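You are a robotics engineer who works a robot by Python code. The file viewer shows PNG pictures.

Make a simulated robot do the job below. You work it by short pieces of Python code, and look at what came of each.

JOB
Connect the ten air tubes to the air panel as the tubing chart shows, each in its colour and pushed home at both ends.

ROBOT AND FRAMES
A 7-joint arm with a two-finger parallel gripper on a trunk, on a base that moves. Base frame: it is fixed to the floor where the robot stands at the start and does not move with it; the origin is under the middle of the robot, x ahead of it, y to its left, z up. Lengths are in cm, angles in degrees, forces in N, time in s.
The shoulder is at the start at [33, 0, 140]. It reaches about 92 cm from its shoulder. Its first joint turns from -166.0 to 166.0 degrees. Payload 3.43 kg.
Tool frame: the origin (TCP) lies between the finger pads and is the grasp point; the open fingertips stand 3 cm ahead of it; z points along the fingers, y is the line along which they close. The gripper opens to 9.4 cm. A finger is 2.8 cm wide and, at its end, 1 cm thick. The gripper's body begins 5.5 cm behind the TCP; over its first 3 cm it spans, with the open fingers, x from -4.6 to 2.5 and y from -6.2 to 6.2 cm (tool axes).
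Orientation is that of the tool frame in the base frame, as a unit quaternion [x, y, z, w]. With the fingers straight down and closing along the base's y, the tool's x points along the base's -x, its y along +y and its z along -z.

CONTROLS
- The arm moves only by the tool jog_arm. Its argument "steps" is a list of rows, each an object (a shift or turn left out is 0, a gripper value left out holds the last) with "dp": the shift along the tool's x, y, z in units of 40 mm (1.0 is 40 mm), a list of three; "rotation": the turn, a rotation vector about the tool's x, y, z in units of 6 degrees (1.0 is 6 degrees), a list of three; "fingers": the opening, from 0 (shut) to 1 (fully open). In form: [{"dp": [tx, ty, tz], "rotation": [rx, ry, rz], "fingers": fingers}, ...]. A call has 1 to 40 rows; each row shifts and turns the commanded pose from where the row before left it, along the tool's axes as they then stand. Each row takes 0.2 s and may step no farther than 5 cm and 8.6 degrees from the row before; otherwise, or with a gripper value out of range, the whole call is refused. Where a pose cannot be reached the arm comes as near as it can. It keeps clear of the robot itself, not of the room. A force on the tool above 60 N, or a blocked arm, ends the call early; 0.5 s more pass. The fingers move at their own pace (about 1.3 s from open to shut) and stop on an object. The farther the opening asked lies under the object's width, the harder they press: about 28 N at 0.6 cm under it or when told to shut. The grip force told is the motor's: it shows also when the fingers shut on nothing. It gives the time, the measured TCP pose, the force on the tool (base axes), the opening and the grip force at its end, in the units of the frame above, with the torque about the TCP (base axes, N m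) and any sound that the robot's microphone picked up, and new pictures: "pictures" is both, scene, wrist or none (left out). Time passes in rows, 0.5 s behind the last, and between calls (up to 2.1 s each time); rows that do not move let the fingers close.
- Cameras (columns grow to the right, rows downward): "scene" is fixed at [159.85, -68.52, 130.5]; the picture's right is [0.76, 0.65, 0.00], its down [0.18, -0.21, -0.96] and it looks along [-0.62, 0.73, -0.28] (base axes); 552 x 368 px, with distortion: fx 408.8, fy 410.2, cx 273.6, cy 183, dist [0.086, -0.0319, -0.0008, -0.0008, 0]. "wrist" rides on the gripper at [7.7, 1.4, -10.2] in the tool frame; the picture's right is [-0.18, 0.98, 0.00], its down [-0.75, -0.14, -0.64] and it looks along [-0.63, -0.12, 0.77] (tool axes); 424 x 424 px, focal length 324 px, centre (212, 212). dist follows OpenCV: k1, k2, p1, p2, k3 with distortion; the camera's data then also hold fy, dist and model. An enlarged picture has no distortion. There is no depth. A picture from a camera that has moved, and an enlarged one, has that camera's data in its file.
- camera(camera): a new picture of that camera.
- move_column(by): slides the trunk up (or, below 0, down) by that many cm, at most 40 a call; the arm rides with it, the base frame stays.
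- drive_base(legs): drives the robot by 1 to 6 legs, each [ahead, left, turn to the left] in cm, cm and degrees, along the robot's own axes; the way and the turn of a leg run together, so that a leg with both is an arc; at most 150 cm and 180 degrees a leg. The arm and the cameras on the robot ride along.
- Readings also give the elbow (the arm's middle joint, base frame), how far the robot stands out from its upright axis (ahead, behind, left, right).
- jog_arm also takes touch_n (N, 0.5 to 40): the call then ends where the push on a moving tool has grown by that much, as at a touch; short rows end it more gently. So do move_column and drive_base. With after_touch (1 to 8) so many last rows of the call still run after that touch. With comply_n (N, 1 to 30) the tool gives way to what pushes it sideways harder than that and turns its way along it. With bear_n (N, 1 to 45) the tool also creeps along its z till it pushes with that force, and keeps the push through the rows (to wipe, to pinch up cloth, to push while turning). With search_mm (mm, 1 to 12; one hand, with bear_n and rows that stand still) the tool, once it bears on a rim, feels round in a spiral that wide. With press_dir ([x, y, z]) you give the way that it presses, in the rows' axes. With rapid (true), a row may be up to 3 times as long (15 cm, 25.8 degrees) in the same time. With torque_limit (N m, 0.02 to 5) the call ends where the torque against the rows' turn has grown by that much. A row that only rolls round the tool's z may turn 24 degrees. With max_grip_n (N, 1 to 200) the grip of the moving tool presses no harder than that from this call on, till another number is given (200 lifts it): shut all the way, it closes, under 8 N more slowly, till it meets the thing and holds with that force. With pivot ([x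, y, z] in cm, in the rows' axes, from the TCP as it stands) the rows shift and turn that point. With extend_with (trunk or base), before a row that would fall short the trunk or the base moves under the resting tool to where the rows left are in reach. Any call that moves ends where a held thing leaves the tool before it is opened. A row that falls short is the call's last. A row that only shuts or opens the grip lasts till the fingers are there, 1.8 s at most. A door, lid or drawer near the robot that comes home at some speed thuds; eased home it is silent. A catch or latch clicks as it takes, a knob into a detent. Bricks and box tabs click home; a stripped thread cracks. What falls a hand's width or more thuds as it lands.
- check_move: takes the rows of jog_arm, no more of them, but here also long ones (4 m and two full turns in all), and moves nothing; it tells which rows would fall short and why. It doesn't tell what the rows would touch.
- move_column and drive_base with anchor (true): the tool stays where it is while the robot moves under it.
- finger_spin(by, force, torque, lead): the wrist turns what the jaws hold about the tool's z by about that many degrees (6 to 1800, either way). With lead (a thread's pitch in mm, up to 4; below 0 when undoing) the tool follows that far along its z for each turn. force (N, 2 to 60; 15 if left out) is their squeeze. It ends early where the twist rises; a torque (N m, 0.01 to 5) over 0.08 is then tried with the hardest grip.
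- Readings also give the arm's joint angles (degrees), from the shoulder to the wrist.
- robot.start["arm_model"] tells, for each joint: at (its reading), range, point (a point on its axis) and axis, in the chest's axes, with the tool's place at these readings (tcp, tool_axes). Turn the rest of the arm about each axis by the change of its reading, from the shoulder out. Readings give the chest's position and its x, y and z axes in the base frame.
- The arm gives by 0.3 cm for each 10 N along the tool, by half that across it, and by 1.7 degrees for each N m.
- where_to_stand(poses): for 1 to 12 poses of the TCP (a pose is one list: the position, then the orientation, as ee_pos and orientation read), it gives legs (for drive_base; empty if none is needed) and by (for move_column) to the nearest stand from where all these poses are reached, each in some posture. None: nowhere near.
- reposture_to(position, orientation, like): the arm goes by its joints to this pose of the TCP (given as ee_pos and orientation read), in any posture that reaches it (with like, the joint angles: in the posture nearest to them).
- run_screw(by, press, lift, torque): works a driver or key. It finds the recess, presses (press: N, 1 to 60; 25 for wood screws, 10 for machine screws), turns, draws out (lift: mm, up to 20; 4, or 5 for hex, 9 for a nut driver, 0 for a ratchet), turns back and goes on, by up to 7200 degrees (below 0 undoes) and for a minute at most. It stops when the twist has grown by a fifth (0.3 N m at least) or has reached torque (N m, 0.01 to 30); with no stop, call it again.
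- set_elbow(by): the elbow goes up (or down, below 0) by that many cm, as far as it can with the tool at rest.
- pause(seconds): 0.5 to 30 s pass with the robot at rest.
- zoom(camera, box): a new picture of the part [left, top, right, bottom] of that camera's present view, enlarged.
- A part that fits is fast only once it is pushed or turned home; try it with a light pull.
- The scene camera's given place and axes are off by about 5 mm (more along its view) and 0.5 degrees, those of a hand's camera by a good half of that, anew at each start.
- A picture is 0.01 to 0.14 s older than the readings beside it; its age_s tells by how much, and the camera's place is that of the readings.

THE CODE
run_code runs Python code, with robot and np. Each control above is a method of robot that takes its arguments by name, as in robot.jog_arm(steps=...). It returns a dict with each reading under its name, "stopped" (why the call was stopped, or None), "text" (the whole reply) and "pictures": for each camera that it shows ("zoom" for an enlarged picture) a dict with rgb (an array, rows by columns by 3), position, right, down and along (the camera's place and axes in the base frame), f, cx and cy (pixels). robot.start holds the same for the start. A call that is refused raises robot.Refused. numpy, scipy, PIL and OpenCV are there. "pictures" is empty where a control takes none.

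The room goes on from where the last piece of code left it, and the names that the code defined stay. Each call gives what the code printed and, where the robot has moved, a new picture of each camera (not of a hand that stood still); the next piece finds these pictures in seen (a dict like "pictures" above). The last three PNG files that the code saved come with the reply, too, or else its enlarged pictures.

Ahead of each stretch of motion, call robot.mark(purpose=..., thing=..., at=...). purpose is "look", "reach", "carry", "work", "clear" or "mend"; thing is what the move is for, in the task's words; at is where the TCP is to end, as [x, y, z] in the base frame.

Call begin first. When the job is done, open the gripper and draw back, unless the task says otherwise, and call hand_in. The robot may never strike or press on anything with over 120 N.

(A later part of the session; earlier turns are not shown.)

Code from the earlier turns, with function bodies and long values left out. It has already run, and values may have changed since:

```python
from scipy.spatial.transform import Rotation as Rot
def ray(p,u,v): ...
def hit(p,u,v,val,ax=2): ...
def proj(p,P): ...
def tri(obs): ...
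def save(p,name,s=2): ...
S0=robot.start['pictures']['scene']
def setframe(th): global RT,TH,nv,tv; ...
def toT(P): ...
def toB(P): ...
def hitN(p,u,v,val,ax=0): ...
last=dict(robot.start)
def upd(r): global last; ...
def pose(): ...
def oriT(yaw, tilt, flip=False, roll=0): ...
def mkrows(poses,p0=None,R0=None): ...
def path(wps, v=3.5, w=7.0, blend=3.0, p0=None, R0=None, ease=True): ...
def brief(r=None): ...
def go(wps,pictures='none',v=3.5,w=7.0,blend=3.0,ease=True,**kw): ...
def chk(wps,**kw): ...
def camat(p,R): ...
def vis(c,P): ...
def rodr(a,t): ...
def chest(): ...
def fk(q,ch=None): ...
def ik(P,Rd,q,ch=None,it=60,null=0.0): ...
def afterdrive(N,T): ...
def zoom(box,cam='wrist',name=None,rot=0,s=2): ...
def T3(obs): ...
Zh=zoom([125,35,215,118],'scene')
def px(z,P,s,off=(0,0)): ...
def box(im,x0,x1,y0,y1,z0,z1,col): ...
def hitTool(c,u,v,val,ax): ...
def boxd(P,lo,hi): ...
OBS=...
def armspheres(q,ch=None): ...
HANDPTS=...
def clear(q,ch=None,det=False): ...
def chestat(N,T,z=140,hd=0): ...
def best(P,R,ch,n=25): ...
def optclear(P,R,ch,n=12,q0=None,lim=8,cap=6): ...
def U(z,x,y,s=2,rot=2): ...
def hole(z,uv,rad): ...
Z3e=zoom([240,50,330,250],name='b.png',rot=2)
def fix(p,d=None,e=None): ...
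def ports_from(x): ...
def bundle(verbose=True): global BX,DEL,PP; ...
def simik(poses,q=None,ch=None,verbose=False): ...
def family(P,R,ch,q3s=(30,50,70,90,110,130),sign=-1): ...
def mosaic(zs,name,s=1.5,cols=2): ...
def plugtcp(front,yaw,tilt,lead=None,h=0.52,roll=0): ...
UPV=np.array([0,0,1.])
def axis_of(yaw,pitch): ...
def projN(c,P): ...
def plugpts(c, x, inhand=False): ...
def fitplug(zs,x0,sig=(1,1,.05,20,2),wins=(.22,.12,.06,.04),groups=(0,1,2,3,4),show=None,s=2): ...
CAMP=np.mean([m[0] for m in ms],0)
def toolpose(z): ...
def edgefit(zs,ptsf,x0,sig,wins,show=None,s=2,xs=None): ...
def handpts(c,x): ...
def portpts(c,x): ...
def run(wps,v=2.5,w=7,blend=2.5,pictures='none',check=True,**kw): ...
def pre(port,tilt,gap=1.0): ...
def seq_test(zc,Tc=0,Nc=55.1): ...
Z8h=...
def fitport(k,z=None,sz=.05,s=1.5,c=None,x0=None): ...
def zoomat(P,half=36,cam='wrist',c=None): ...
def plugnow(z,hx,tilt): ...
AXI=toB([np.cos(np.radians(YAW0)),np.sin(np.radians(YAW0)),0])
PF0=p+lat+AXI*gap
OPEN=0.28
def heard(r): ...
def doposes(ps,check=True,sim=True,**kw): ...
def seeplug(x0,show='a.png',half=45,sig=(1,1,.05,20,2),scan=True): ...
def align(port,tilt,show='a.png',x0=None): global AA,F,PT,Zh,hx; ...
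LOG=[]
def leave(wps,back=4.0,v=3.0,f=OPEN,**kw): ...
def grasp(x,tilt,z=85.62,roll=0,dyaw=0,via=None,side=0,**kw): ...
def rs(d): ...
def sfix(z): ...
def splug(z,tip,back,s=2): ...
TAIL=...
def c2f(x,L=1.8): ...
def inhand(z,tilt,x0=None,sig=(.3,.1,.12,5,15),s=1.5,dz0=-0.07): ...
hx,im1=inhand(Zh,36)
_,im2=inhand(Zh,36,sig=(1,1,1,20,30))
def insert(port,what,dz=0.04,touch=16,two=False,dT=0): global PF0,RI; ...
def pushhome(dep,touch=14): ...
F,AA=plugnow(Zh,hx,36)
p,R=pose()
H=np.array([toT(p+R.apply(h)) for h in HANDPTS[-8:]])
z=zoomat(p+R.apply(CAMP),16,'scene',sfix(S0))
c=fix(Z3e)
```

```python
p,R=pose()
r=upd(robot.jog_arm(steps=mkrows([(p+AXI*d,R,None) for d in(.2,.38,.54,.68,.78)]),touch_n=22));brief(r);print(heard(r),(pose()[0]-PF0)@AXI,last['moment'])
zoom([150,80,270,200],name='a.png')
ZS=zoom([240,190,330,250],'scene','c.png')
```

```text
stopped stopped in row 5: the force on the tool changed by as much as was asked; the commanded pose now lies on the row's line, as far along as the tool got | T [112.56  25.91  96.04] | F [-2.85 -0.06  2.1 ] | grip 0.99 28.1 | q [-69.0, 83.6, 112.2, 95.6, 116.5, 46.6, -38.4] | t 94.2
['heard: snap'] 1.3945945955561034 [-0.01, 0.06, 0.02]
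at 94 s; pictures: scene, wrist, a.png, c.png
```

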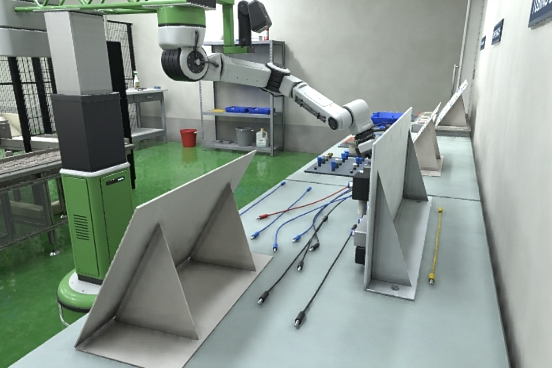

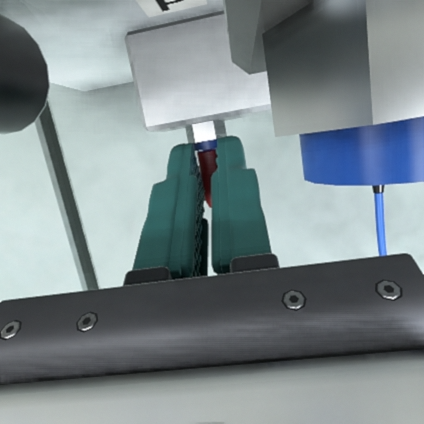

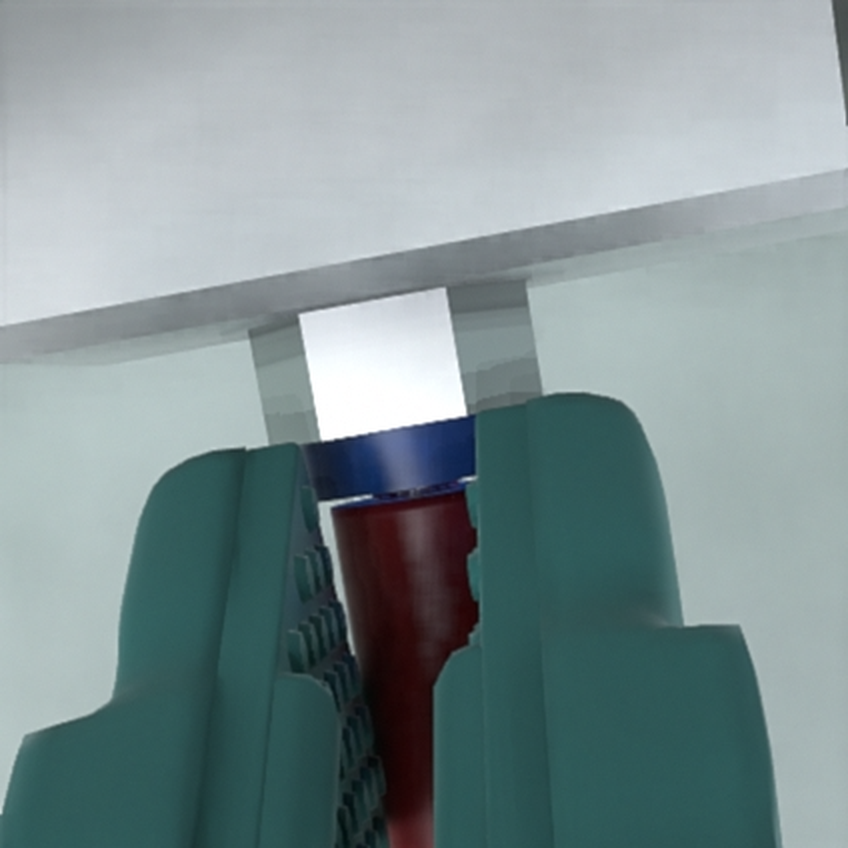

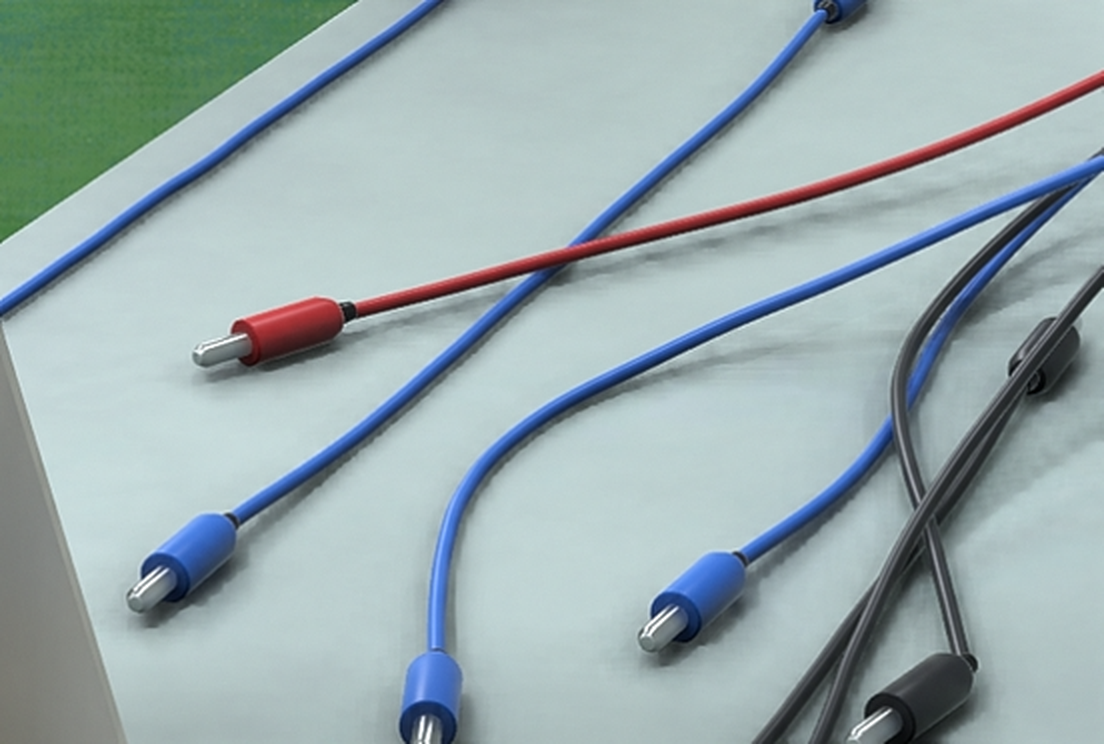

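```python
LOG[-1]=('P',True,1.39)
x0=splug(ZS,(197,356),(345,311));print(x0)
TU=12
G=plugtcp(x0[:3],x0[3],TU);I=pre('SUP',TU,2.0);p,R=pose()
w1=[(p+R.apply([0,0,-4])+UPV,R,OPEN),(toB([98,14,101]),oriT(-45,20,True),OPEN),(G[0]+UPV*8+toB([2,2,0]),oriT(x0[3]+15,TU,True),OPEN),(G[0]+UPV*4,G[1],OPEN),(G[0],G[1],OPEN)]
ps1=path(w1,v=3);q=simik(ps1)
w2=[(G[0]+UPV*5,G[1],None),(*plugtcp([88,10,101],-75,TU),None),(*plugtcp([102,28,106],-15,TU),None),(*I,None)]
ps2=path(w2,v=3,p0=G[0],R0=G[1]);q=simik(ps2,q)
print(robot.check_move(steps=mkrows(ps1[1::2]+ps2[1::2]+ps2[-1:]))['text'])
```

```text
[  82.62   -6.1    85.62 -116.48    0.  ]
worst ('hand-cyl', np.float64(0.1)) err 0.02 qend [-55.  86. 137. 138. 125.  53.  25.] qmin [-78.  84. 111.  97. 103.  47. -39.] qmax [-55.  97. 137. 144. 125.  54.  25.] elbow [ 78.  29. 126.]
worst ('hand-panel', np.float64(5.0)) err 0.01 qend [-66. 108. 115.  93.  76.  54. -21.] qmin [-83.  88. 113.  93.  76.  46. -21.] qmax [-55. 112. 135. 145. 123.  54.  25.] elbow [ 72.  31. 141.]
every row is in reach
at 94 s; pictures: scene, wrist
```

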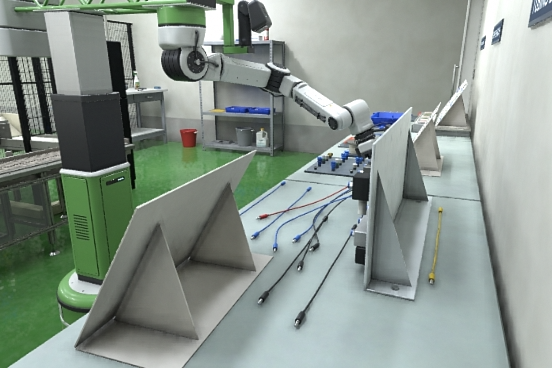

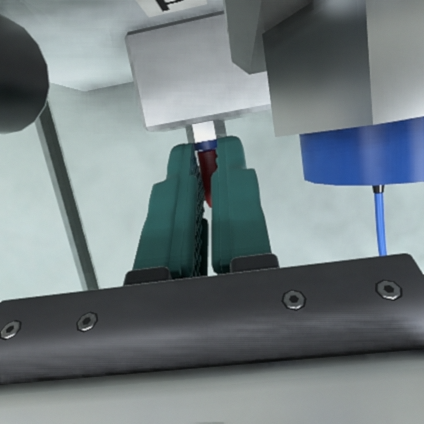

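```python
robot.mark(purpose='reach',thing='red air tube, other end',at=G[0].tolist())
r=leave(w1[1:-1])
if r: x=seeplug(x0,sig=(1,1,.1,20,4))
```

```text
worst ('hand-cyl', np.float64(0.1)) err 0.02 qend [-55.  91. 132. 142. 120.  54.  25.] qmin [-78.  84. 110.  97. 103.  47. -39.] qmax [-55.  97. 132. 144. 120.  54.  25.] elbow [ 78.  29. 129.]
stopped None | T [83.59 -4.06 91.95] | F [ 0.42 -0.34  0.5 ] | grip 2.59 0.0 | q [-62.7, 80.3, 127.3, 142.3, 120.6, 66.0, 30.9] | t 99.8
plug [  83.13   -6.2    85.1  -115.97   -3.48] 68 / 75
at 100 s; pictures: scene, wrist, a.png
```

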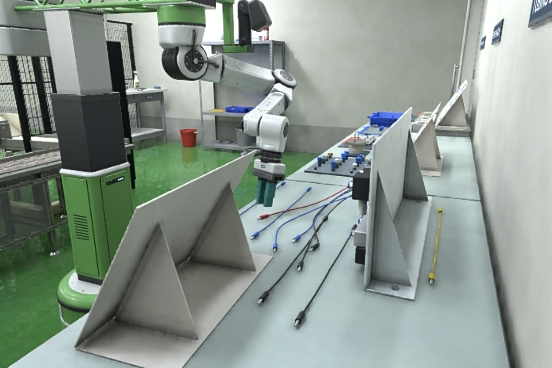

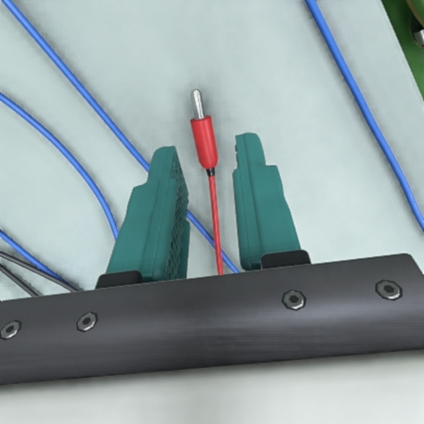

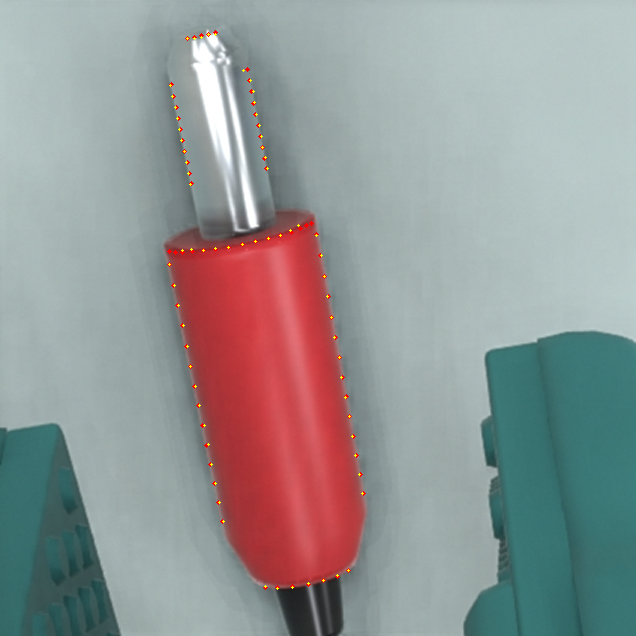

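```python
def plugpts(c,x):
    F=toB(x[:3]);a=axis_of(x[3],x[4]);w=c['position']-F;wp=w-a*(w@a);D=np.linalg.norm(wp);e1=wp/D;e2=np.cross(a,e1)
    A=[];B=[];g=[];ahead=plugpts.ahead
    def ring(s,r,ph): return F+a*s+r*(np.cos(ph)*e1+np.sin(ph)*e2)
    for sg in(-1,1):
        for s in np.linspace(-2.25,-0.12,14):
            ph=sg*np.arccos(.6/D);A.append(ring(s,.6,ph));B.append(ring(s+.05,.6,ph));g.append(0)
        for s in np.linspace(.45,1.2,10):
            ph=sg*np.arccos(.3/D);A.append(ring(s,.3,ph));B.append(ring(s+.05,.3,ph));g.append(1)
    if not ahead: phs=np.linspace(-1.25,1.25,15);s0=0
    else: phs=np.r_[np.linspace(-1.3,1.3,7),np.pi+np.linspace(.7,1.3,4),np.pi-np.linspace(.7,1.3,4)]
    for ph in phs:
        s0=-.02 if ahead and abs(ph)<1.5 else 0
        A.append(ring(s0,.59 if ahead else .6,ph));B.append(ring(s0,.59 if ahead else .6,ph+.05));g.append(2)
    top=np.pi if (w@a)>1.5 else 0
    for ph in np.linspace(-.7,.7,5): A.append(ring(1.5,.17,ph+top));B.append(ring(1.5,.17,ph+top+.05));g.append(3)
    for ph in np.linspace(-.9,.9,7): A.append(ring(-2.8,.45,ph));B.append(ring(-2.8,.45,ph+.05));g.append(4)
    return projN(c,np.array(A)),projN(c,np.array(B)),np.array(g)
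plugpts.ahead=True
x1=seeplug(x,sig=(1,1,1,20,10),scan=False,half=50,show='a.png')
x=seeplug([*x[:2],85.6,x[3],0],sig=(1,1,.02,20,3),half=50,show='b.png')
p,R=pose();print(toT(p),toT(G[0]),toT(toolpose(seen['wrist'])[0]))
```

```text
plug [  83.13   -6.2    85.07 -115.9    -4.12] 62 / 75
plug [  83.05   -6.21   85.58 -115.43   -4.09] 54 / 75
[83.59 -4.06 91.95] [83.62 -4.1  88.33] [83.58 -3.97 91.97]
at 100 s; pictures: a.png, b.png
```

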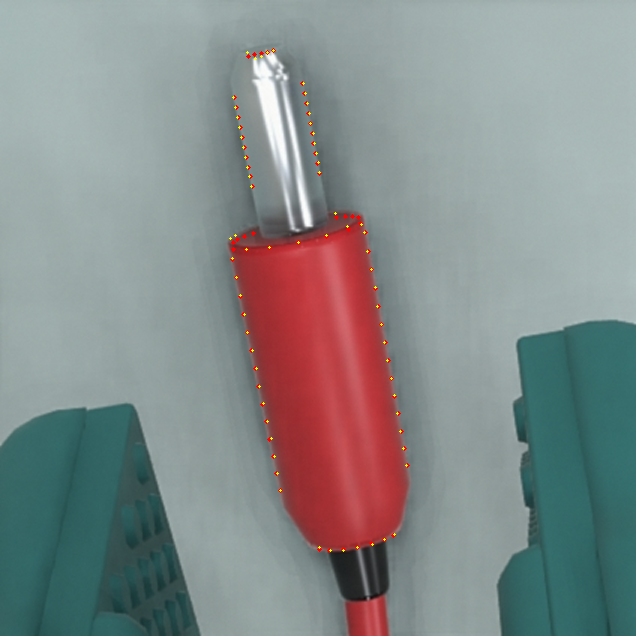

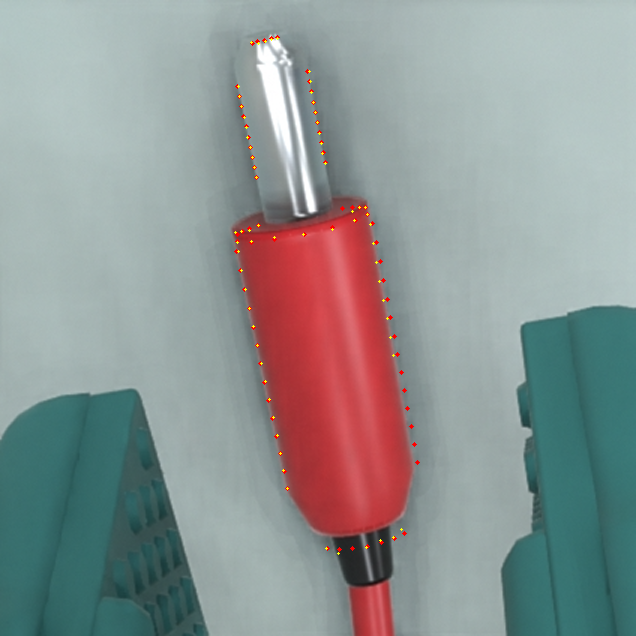

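```python
x=np.array([83.1,-6.2,85.62,-115.8,0])
def align(port,tilt,show='a.png',x0=None):
    global hx,F,AA,PT,Zh
    plugpts.ahead=tilt<24
    p,R=plugtcp([0,0,0],0,tilt);u,v=proj(fix(camat(p,R)),toB([.35,0,0]))
    Zh=zoom([u-38,v-38,u+38,v+38]);hx,im1=inhand(Zh,tilt,x0=x0);F,AA=plugnow(Zh,hx,tilt)
    PT,im2,z=fitport(port,sz=.1)
    tip=F+1.5*AA;print('tip',tip,'axis yaw/pitch',np.degrees(np.arctan2(AA[1],AA[0])).round(1),np.degrees(np.arcsin(AA[2])).round(1),'port-tip',PT-tip)
    mosaic([im1,im2],show,1)
def handpts(c,x):
    A,B,g=plugpts(c,x);ok=(g==1)|(g==3)
    sl=np.where(g==0)[0];left,right=(sl[:14],sl[14:]) if A[sl[:14],0].mean()<A[sl[14:],0].mean() else (sl[14:],sl[:14])
    ar=np.where(g==2)[0]
    if plugpts.ahead: ok[left[11:]]=True;ok[right[12:]]=True;ok[ar]=True
    else: ok[left[6:]]=True;ok[ar[np.argsort(A[ar,0])][:11]]=True
    return A,B,ok
robot.mark(purpose='reach',thing='red air tube, other end',at=plugtcp(x[:3],x[3],TU)[0].tolist())
if grasp(x,TU):
    p,R=plugtcp([0,0,0],0,TU);u,v=proj(fix(camat(p,R)),toB([.35,0,0]));Zg=zoom([u-38,v-38,u+38,v+38]);hg,img=inhand(Zg,TU);save(img,'b.png',1)
    I=pre('SUP',TU,2.0);p,R=pose()
    robot.mark(purpose='carry',thing='red air tube to SUPPLY',at=I[0].tolist())
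    r=doposes(path([(p+UPV*5,R,None),(*plugtcp([88,10,101],-75,TU),None),(*plugtcp([102,28,106],-15,TU),None),(*I,None)],v=2.8,blend=2.5))
    if r: align('SUP',TU);ZS=zoom([260,130,400,280],'scene','c.png')
```

```text
stopped None | T [84.22 -4.24 88.25] | F [-0.21 -0.35  1.2 ] | grip 2.58 0.0 | q [-61.7, 76.4, 130.1, 137.1, 123.1, 65.1, 32.3] | t 102.4
height off -0.08
stopped None | T [84.24 -4.23 88.25] | F [ 0.78 -0.87  1.  ] | grip 1.0 27.9 | q [-61.7, 76.5, 130.1, 137.1, 123.1, 65.1, 32.3] | t 103.6
grasp ok [84.07 -4.19 88.33]
inhand at grip [ 0.1   0.05 -0.14 -0.29  1.78] inl 45 / 45 tip [ 1.6   0.03 -0.04]
worst ('hand-panel', np.float64(5.0)) err 0.03 qend [-71.  96. 100.  94.  90.  68. -23.] qmin [-89.  77. 100.  94.  90.  65. -23.] qmax [-62.  97. 129. 145. 122.  68.  32.] elbow [ 71.  34. 134.]
stopped None | T [108.99  31.06 108.41] | F [-0.28 -0.23  0.3 ] | grip 1.0 27.9 | q [-71.1, 81.6, 84.7, 92.8, 102.0, 84.6, -20.9] | t 108.8
inhand at grip [ 0.17  0.03  0.03 -0.55  2.87] inl 45 / 45 tip [ 1.66 -0.    0.2 ]
SUP [114.63  30.91 105.83] 52 / 52 map [114.67  30.84 105.92]
tip [112.56  30.98 105.84] axis yaw/pitch -0.8 2.5 port-tip [ 2.07 -0.07 -0.  ]
at 109 s; pictures: scene, wrist, b.png, a.png, c.png
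```

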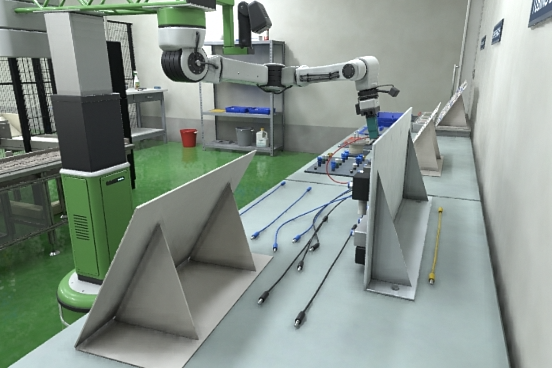

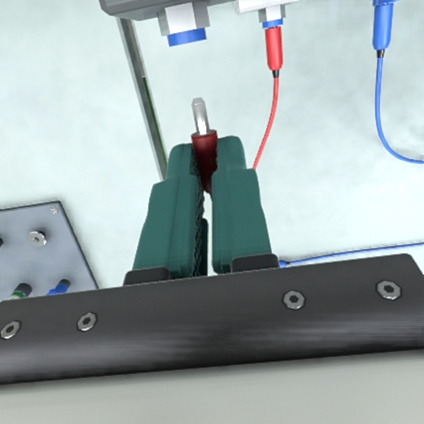

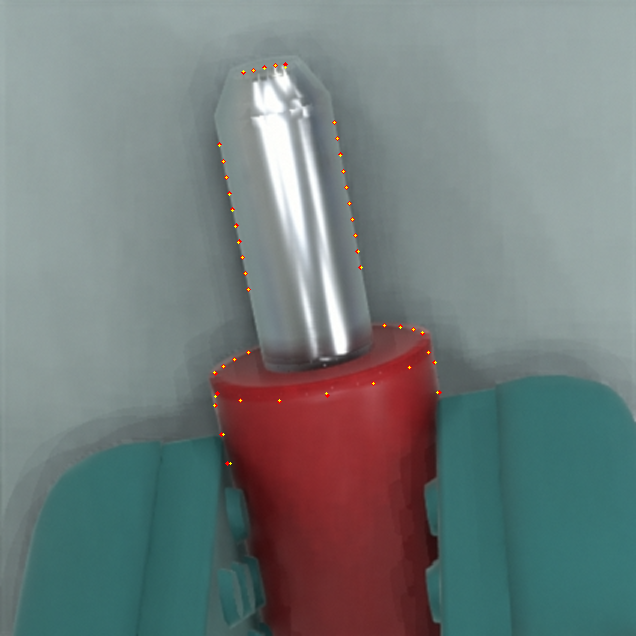

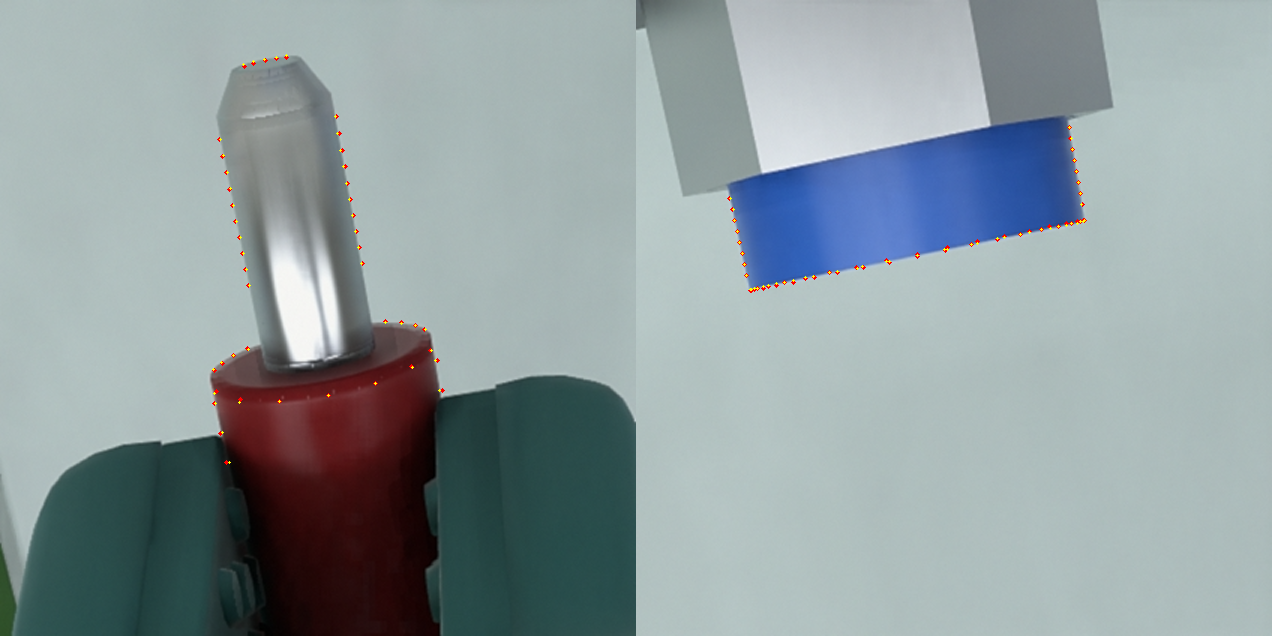

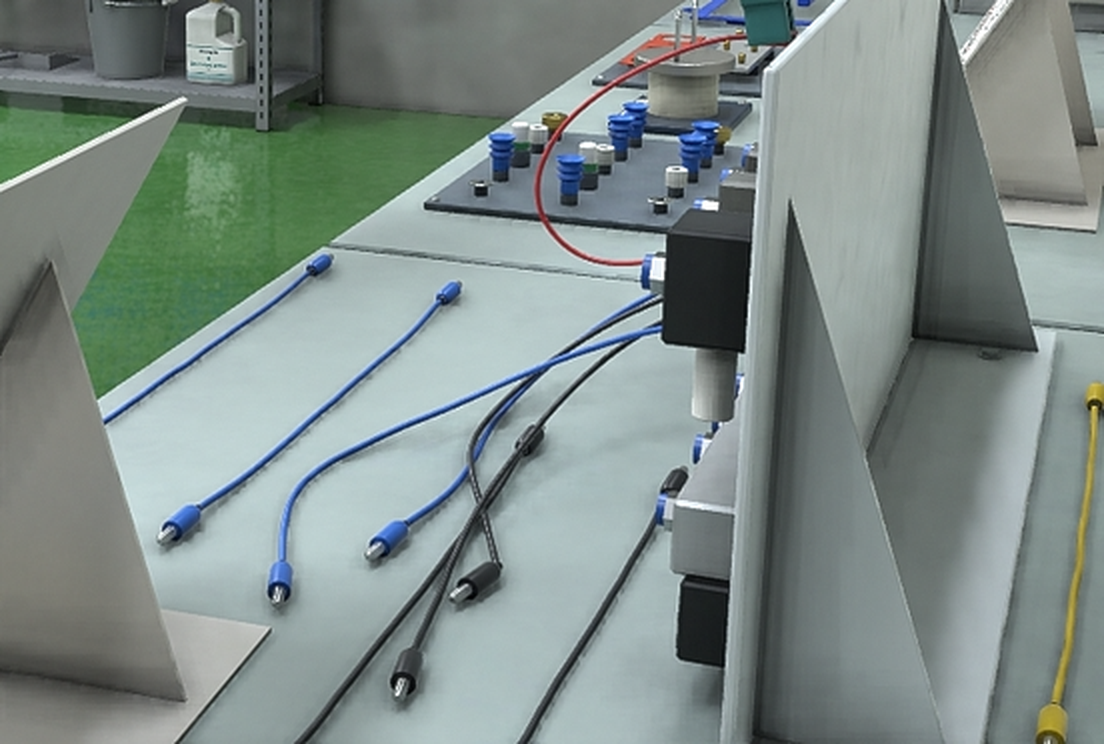

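```python
mosaic([zoomat(toB(PP['P']),30),zoomat(toB(PP['1A']),30)],'b.png',1.5)
def pushhome(dep,touch=24):
    p,R=pose();rest=1.95-dep;n=int(np.ceil(rest/.24))
    r=upd(robot.jog_arm(steps=mkrows([(p+AXI*rest*(i+1)/n,R,None) for i in range(n)]),touch_n=touch));brief(r);return r
hx=np.array([0.15,0.03,0.06,-0.4,0]);F,AA=plugnow(Zh,hx,TU);print(PT-F-1.5*AA)
ok=insert('SUP','red air tube into SUPPLY',dz=0.07,two=True)
zoom([150,70,270,190],name='a.png')
```

```text
[ 2.09 -0.09  0.14]
stopped None | T [111.39  31.03 108.57] | F [-3.85 -0.58  3.  ] | grip 1.0 27.7 | q [-66.8, 82.5, 84.4, 86.6, 101.3, 84.1, -19.1] | t 110.9
first stage depth 0.31 []
at 111 s; pictures: scene, wrist, b.png, a.png
```

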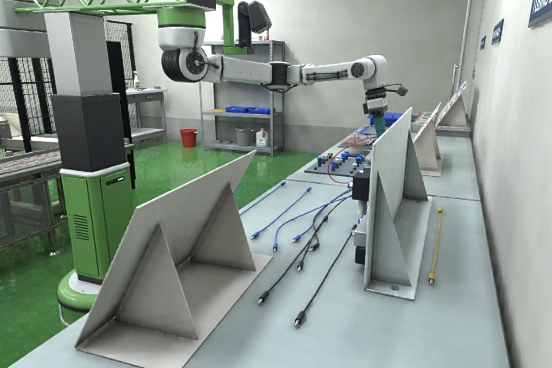

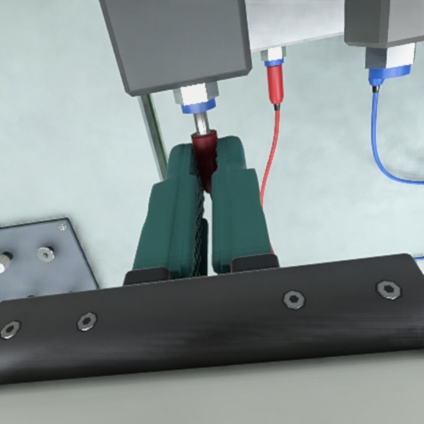

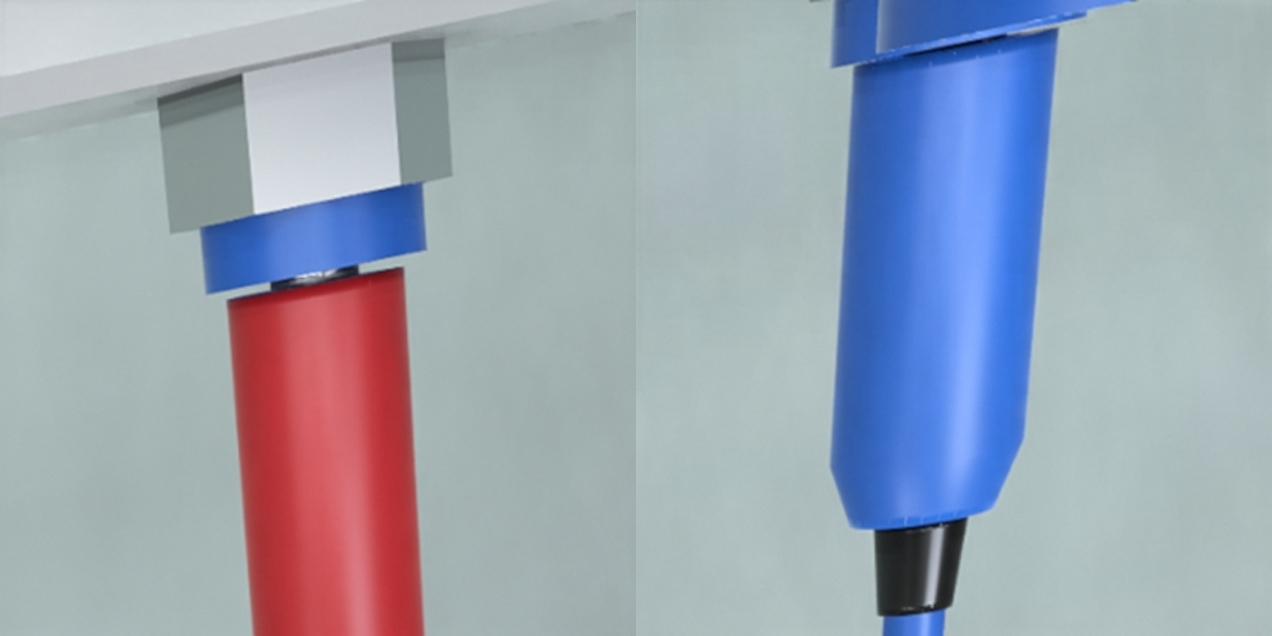

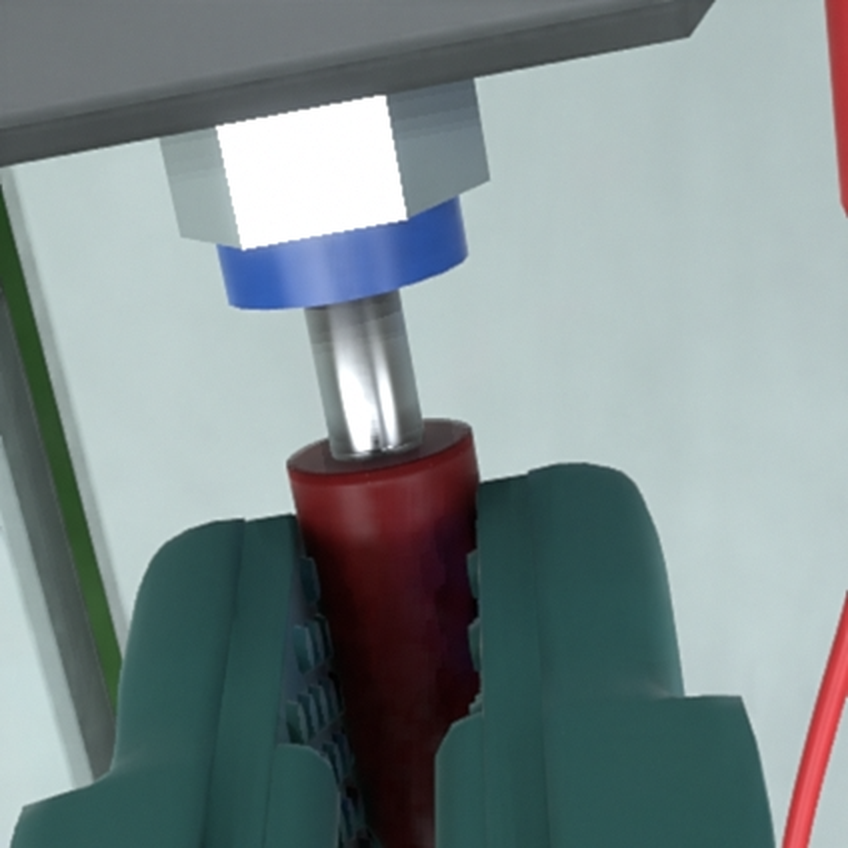

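```python
p,R=pose()
r=upd(robot.jog_arm(steps=mkrows([(p+AXI*d+UPV*.07,R,None) for d in(.2,.45,.7,.95,1.15,1.35,1.5)]),touch_n=24));brief(r);print(heard(r),(pose()[0]-PF0)@AXI,last['moment'])
zoom([150,70,270,190],name='a.png')
ZS=zoom([265,205,345,285],'scene','b.png')
```

```text
stopped None | T [112.47  31.02 108.83] | F [-18.17  -2.51   1.6 ] | grip 1.0 27.8 | q [-64.4, 83.0, 84.4, 83.0, 100.7, 84.2, -18.0] | t 112.7
['heard: snap'] 1.397438263646607 [-0.15, 0.26, -0.04]
at 113 s; pictures: scene, wrist, a.png, b.png
```

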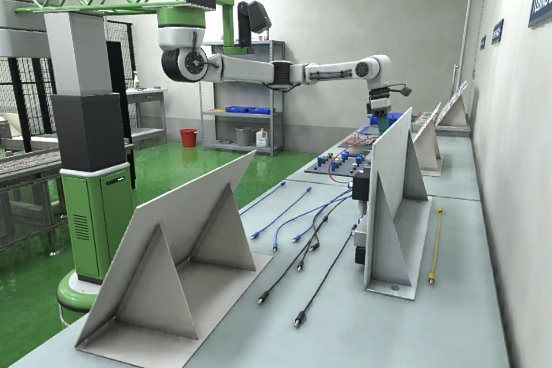

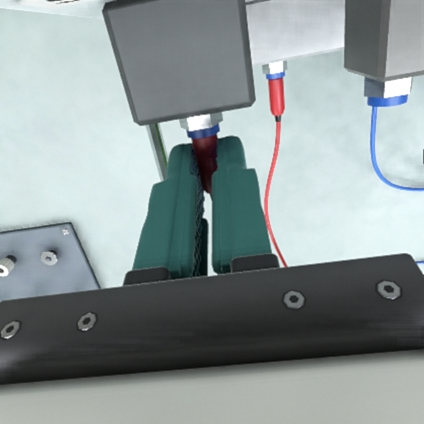

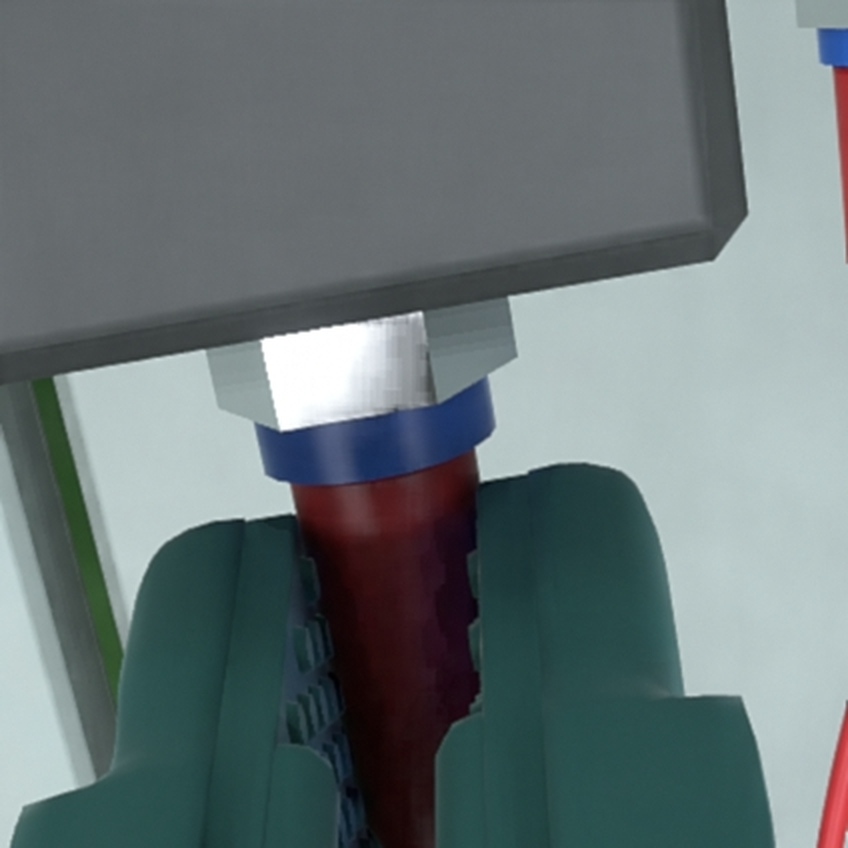

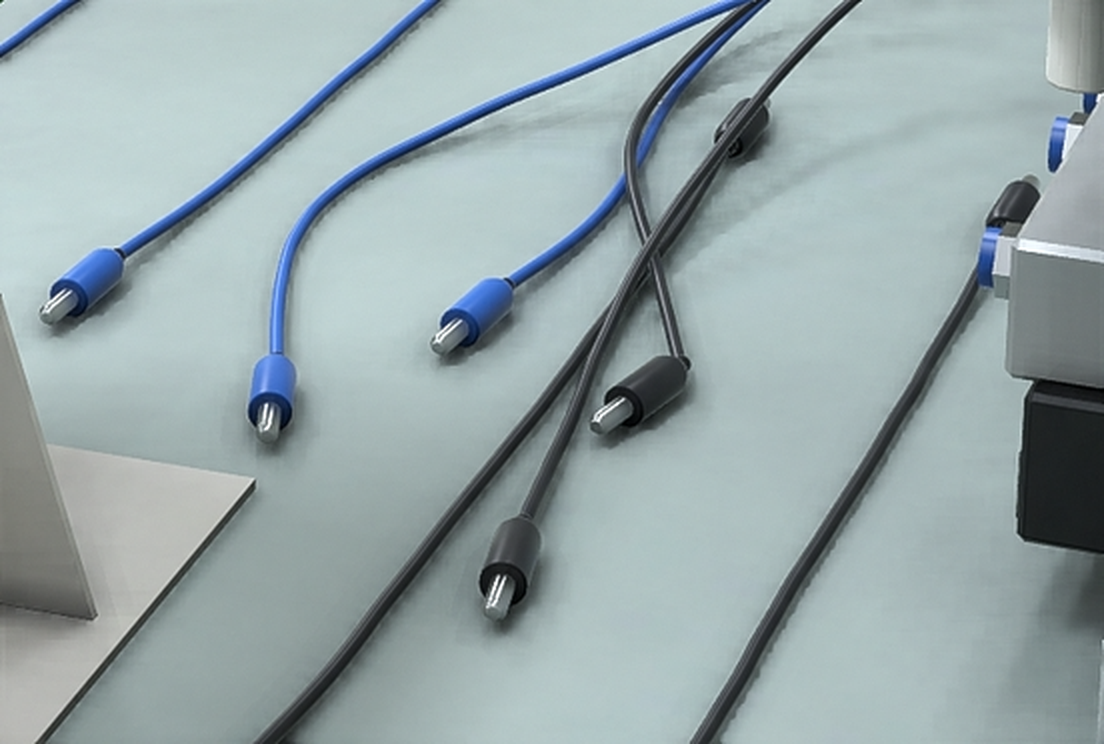

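```python
LOG.append(('SUP',True,1.4))
x0=TAIL['b3'];G=plugtcp(x0[:3],x0[3],TU);p,R=pose()
w1=[(toB([102,8,111]),oriT(-30,TU,True),OPEN),(G[0]+UPV*10+toB([1,4,0]),oriT(x0[3]+5,TU,True),OPEN),(G[0]+UPV*4,G[1],OPEN)]
simik(path([(p+R.apply([0,0,-4])+UPV,R,OPEN)]+w1+[(G[0],G[1],OPEN)]))
robot.mark(purpose='reach',thing='blue air tube of VALVE 2 B, other end',at=G[0].tolist())
r=leave(w1,back=3,v=3.5)
if r: x=seeplug(x0,sig=(1,1,.3,20,4),half=50)
```

```text
worst ('hand-chartg2', np.float64(0.3)) err 0.02 qend [-32.  64. 111. 117. 127.  74. -22.] qmin [-70.  64.  82.  83.  97.  74. -29.] qmax [-32.  86. 111. 132. 127.  88. -18.] elbow [ 84.  14. 113.]
worst ('hand-chart8', np.float64(0.4)) err 0.02 qend [-32.  67. 108. 121. 124.  77. -23.] qmin [-70.  67.  82.  83.  98.  77. -29.] qmax [-32.  85. 108. 132. 124.  88. -18.] elbow [ 85.  15. 115.]
stopped None | T [ 94.72 -22.86  91.71] | F [0.47 0.17 0.1 ] | grip 2.6 0.0 | q [-32.2, 64.5, 107.7, 120.4, 126.1, 77.8, -22.4] | t 118.3
plug [ 95.64 -25.05  85.34 -70.51  -1.83] 72 / 75
at 118 s; pictures: scene, wrist, a.png
```

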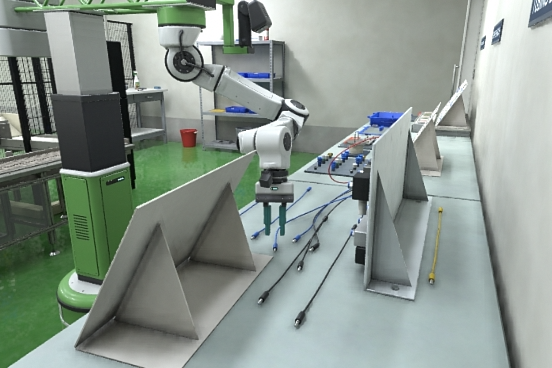

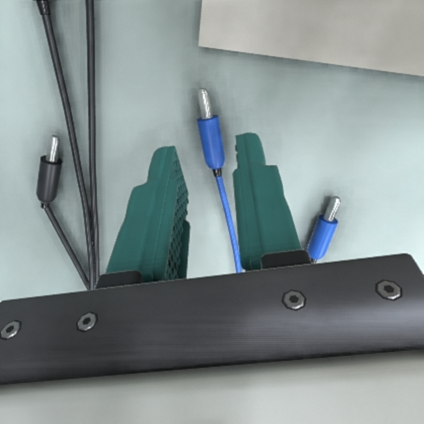

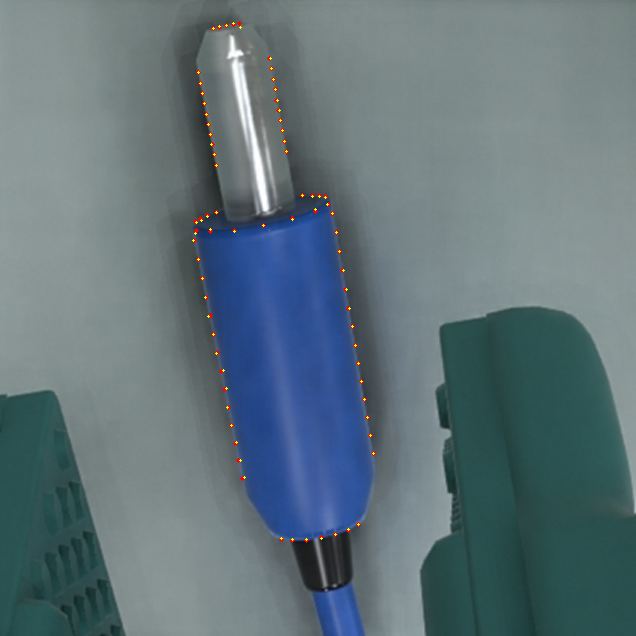

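```python
s=sfix(S0);g0=toT(hit(s,637.5/2.5,677.5/2.5,85.3));print('brace foot',g0,'top',hitN(s,575.5/2.5,458.5/2.5,g0[1],1),'foot corner',toT(hit(s,683.5/2.5,642.5/2.5,85.3)),toT(hit(fix(seen['wrist']),198.5,45,85.3)))
print('corner',hitN(s,256.3,150.8,-28.5,1))
G=plugtcp(x[:3],x[3],TU);H=np.array([toT(G[0]+G[1].apply(h)) for h in HANDPTS]);print(H[-8:]);print(H[np.argsort(H[:,1])[:12]][:,0].min())
def leave(wps,back=4.0,v=3.0,f=OPEN,minclear=0.0,**kw):
    p,R=pose();R=RI;comp=max(0,-np.array(last['contact_force'])@AXI)*0.032
    out=p+R.apply([0,0,-back])+UPV*1.0
    ps=path([(out,R,f)]+wps,v=v,blend=2.5,p0=p,R0=R);simik(ps[4:])
    if simik.worst[1]<minclear: print('too near');return None
    c=robot.check_move(steps=mkrows(ps if len(ps)<=40 else ps[1::2][:39]+ps[-1:],p,R))
    if 'every row' not in c['text']: print(c['text']);return None
    rows=[{'dp':(R.inv().apply(-AXI*comp)/4).tolist()},{'fingers':f}]+mkrows(ps,p,R)
    while rows:
        ch_,rows=rows[:40],rows[40:];r=upd(robot.jog_arm(steps=ch_,**kw))
        if heard(r): print(heard(r))
        if r['stopped']: break
    brief(r);return r
def simik(poses,q=None,ch=None,verbose=False):
    q=np.array(q if q is not None else last['joint angles'],float);worst=('',99);err=0;Q=[]
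    for i,(p,R,f) in enumerate(poses):
        q,e,a,pts=ik(p,R,q,ch,it=25);c=clear(q,ch,True);err=max(err,e,a);Q.append(q)
        if c[1]<worst[1]: worst=(c[0],float(c[1]),i,len(poses))
    Q=np.array(Q);simik.worst=worst;print('worst',worst,'err',round(err,2),'qend',q.round(),'qmin',Q.min(0).round(),'qmax',Q.max(0).round(),'elbow',toT(pts[3]).round());return q
```

```text
brace foot [ 95.25 -36.96  85.3 ] top [ 89.52 -36.96 105.52] foot corner [ 96.43 -28.85  85.3 ] [ 96.6  -28.44  85.3 ]
corner [ 92.04 -28.5  111.41]
[[ 97.34 -29.76  98.86]
 [ 97.49 -31.36 101.86]
 [ 96.81 -26.81 100.46]
 [ 96.95 -28.41 103.46]
 [ 93.99 -30.3   98.73]
 [ 94.13 -31.9  101.73]
 [ 93.45 -27.35 100.33]
 [ 93.6  -28.95 103.33]]
90.55118178553434
at 118 s; pictures: none, as the robot has not moved
```

```python
for j in range(4): OBS['chartg%d'%j][1][1]=-35.5
def handzoom(tilt):
    p,R=plugtcp([0,0,0],0,tilt);u,v=proj(fix(camat(p,R)),toB([.35,0,0]));return zoom([u-38,v-38,u+38,v+38])
def align2(port,tilt):
    global hx,F,AA
    align(port,tilt,x0=None)
    a=Zg['rgb'].astype(float);print('at grasp',hg.round(2),'now',hx.round(2))
    mosaic([Zg,Zh,np.uint8((Zg['rgb'].astype(int)+Zh['rgb'])//2)],'b.png',1,3)
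def carry(port,tilt,via,what,gap=2.0,v=2.8,lift=3):
    global Zg,hg
    plugpts.ahead=tilt<24;Zg=handzoom(tilt);hg,_=inhand(Zg,tilt)
    I=pre(port,tilt,gap);I=(I[0]+UPV*.12,I[1]);p,R=pose()
    robot.mark(purpose='carry',thing=what,at=I[0].tolist())
    ps=path([(p+UPV*lift,R,None)]+[(*plugtcp(w[:3],w[3],w[4] if len(w)>4 else tilt),None) for w in via]+[(*I,None)],v=v,blend=2.5)
    simik(ps)
    if simik.worst[1]<0.5: print('too near');return None
    r=doposes(ps,sim=False)
    if r: align2(port,tilt);zoom([260,130,400,280],'scene','c.png')
    return r
robot.mark(purpose='reach',thing='blue air tube of VALVE 2 B, other end',at=G[0].tolist())
if grasp(x,TU):
    r=carry('LR',TU,[[99,-17,96,-55],[104,3,108,-20],[106,21,108,0]],'blue air tube to LIFT REAR')
```

```text
stopped stopped in row 8: the force on the tool changed by as much as was asked; the commanded pose now lies on the row's line, as far along as the tool got | T [ 95.03 -22.9   88.21] | F [-0.01  0.63  1.  ] | grip 2.6 0.4 | q [-31.7, 62.2, 110.2, 116.0, 128.0, 74.8, -20.6] | t 121.2
height off -0.12
stopped None | T [ 95.04 -22.96  88.15] | F [-0.62 -0.64 -0.6 ] | grip 1.03 27.6 | q [-31.7, 62.3, 110.2, 116.0, 127.9, 74.9, -20.6] | t 122.3
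grasp ok [ 94.9  -22.94  88.33]
inhand at grip [-0.07  0.04 -0.08  0.65 -1.97] inl 45 / 45 tip [ 1.42  0.08 -0.19]
worst ('hand-chart8', 2.1, 2, 24) err 0.02 qend [-69.  78.  83. 103. 107.  89. -32.] qmin [-74.  63.  83. 103. 104.  76. -44.] qmax [-32.  78. 109. 131. 127.  93. -21.] elbow [ 72.  32. 124.]
stopped None | T [108.77  23.1  108.79] | F [0.32 0.01 0.  ] | grip 1.03 27.5 | q [-68.9, 78.5, 83.4, 103.7, 106.4, 88.7, -32.8] | t 127.6
inhand at grip [-0.07  0.04 -0.07  0.17 -2.13] inl 45 / 45 tip [ 1.43  0.05 -0.19]
LR [114.66  23.1  105.76] 52 / 52 map [114.65  23.07 105.92]
tip [112.22  23.09 105.78] axis yaw/pitch -0.0 -2.0 port-tip [ 2.44  0.01 -0.01]
at grasp [-0.07  0.06 -0.14  0.65 -1.97] now [-0.07  0.05 -0.14  0.17 -2.13]
at 128 s; pictures: scene, wrist, a.png, b.png, c.png
```

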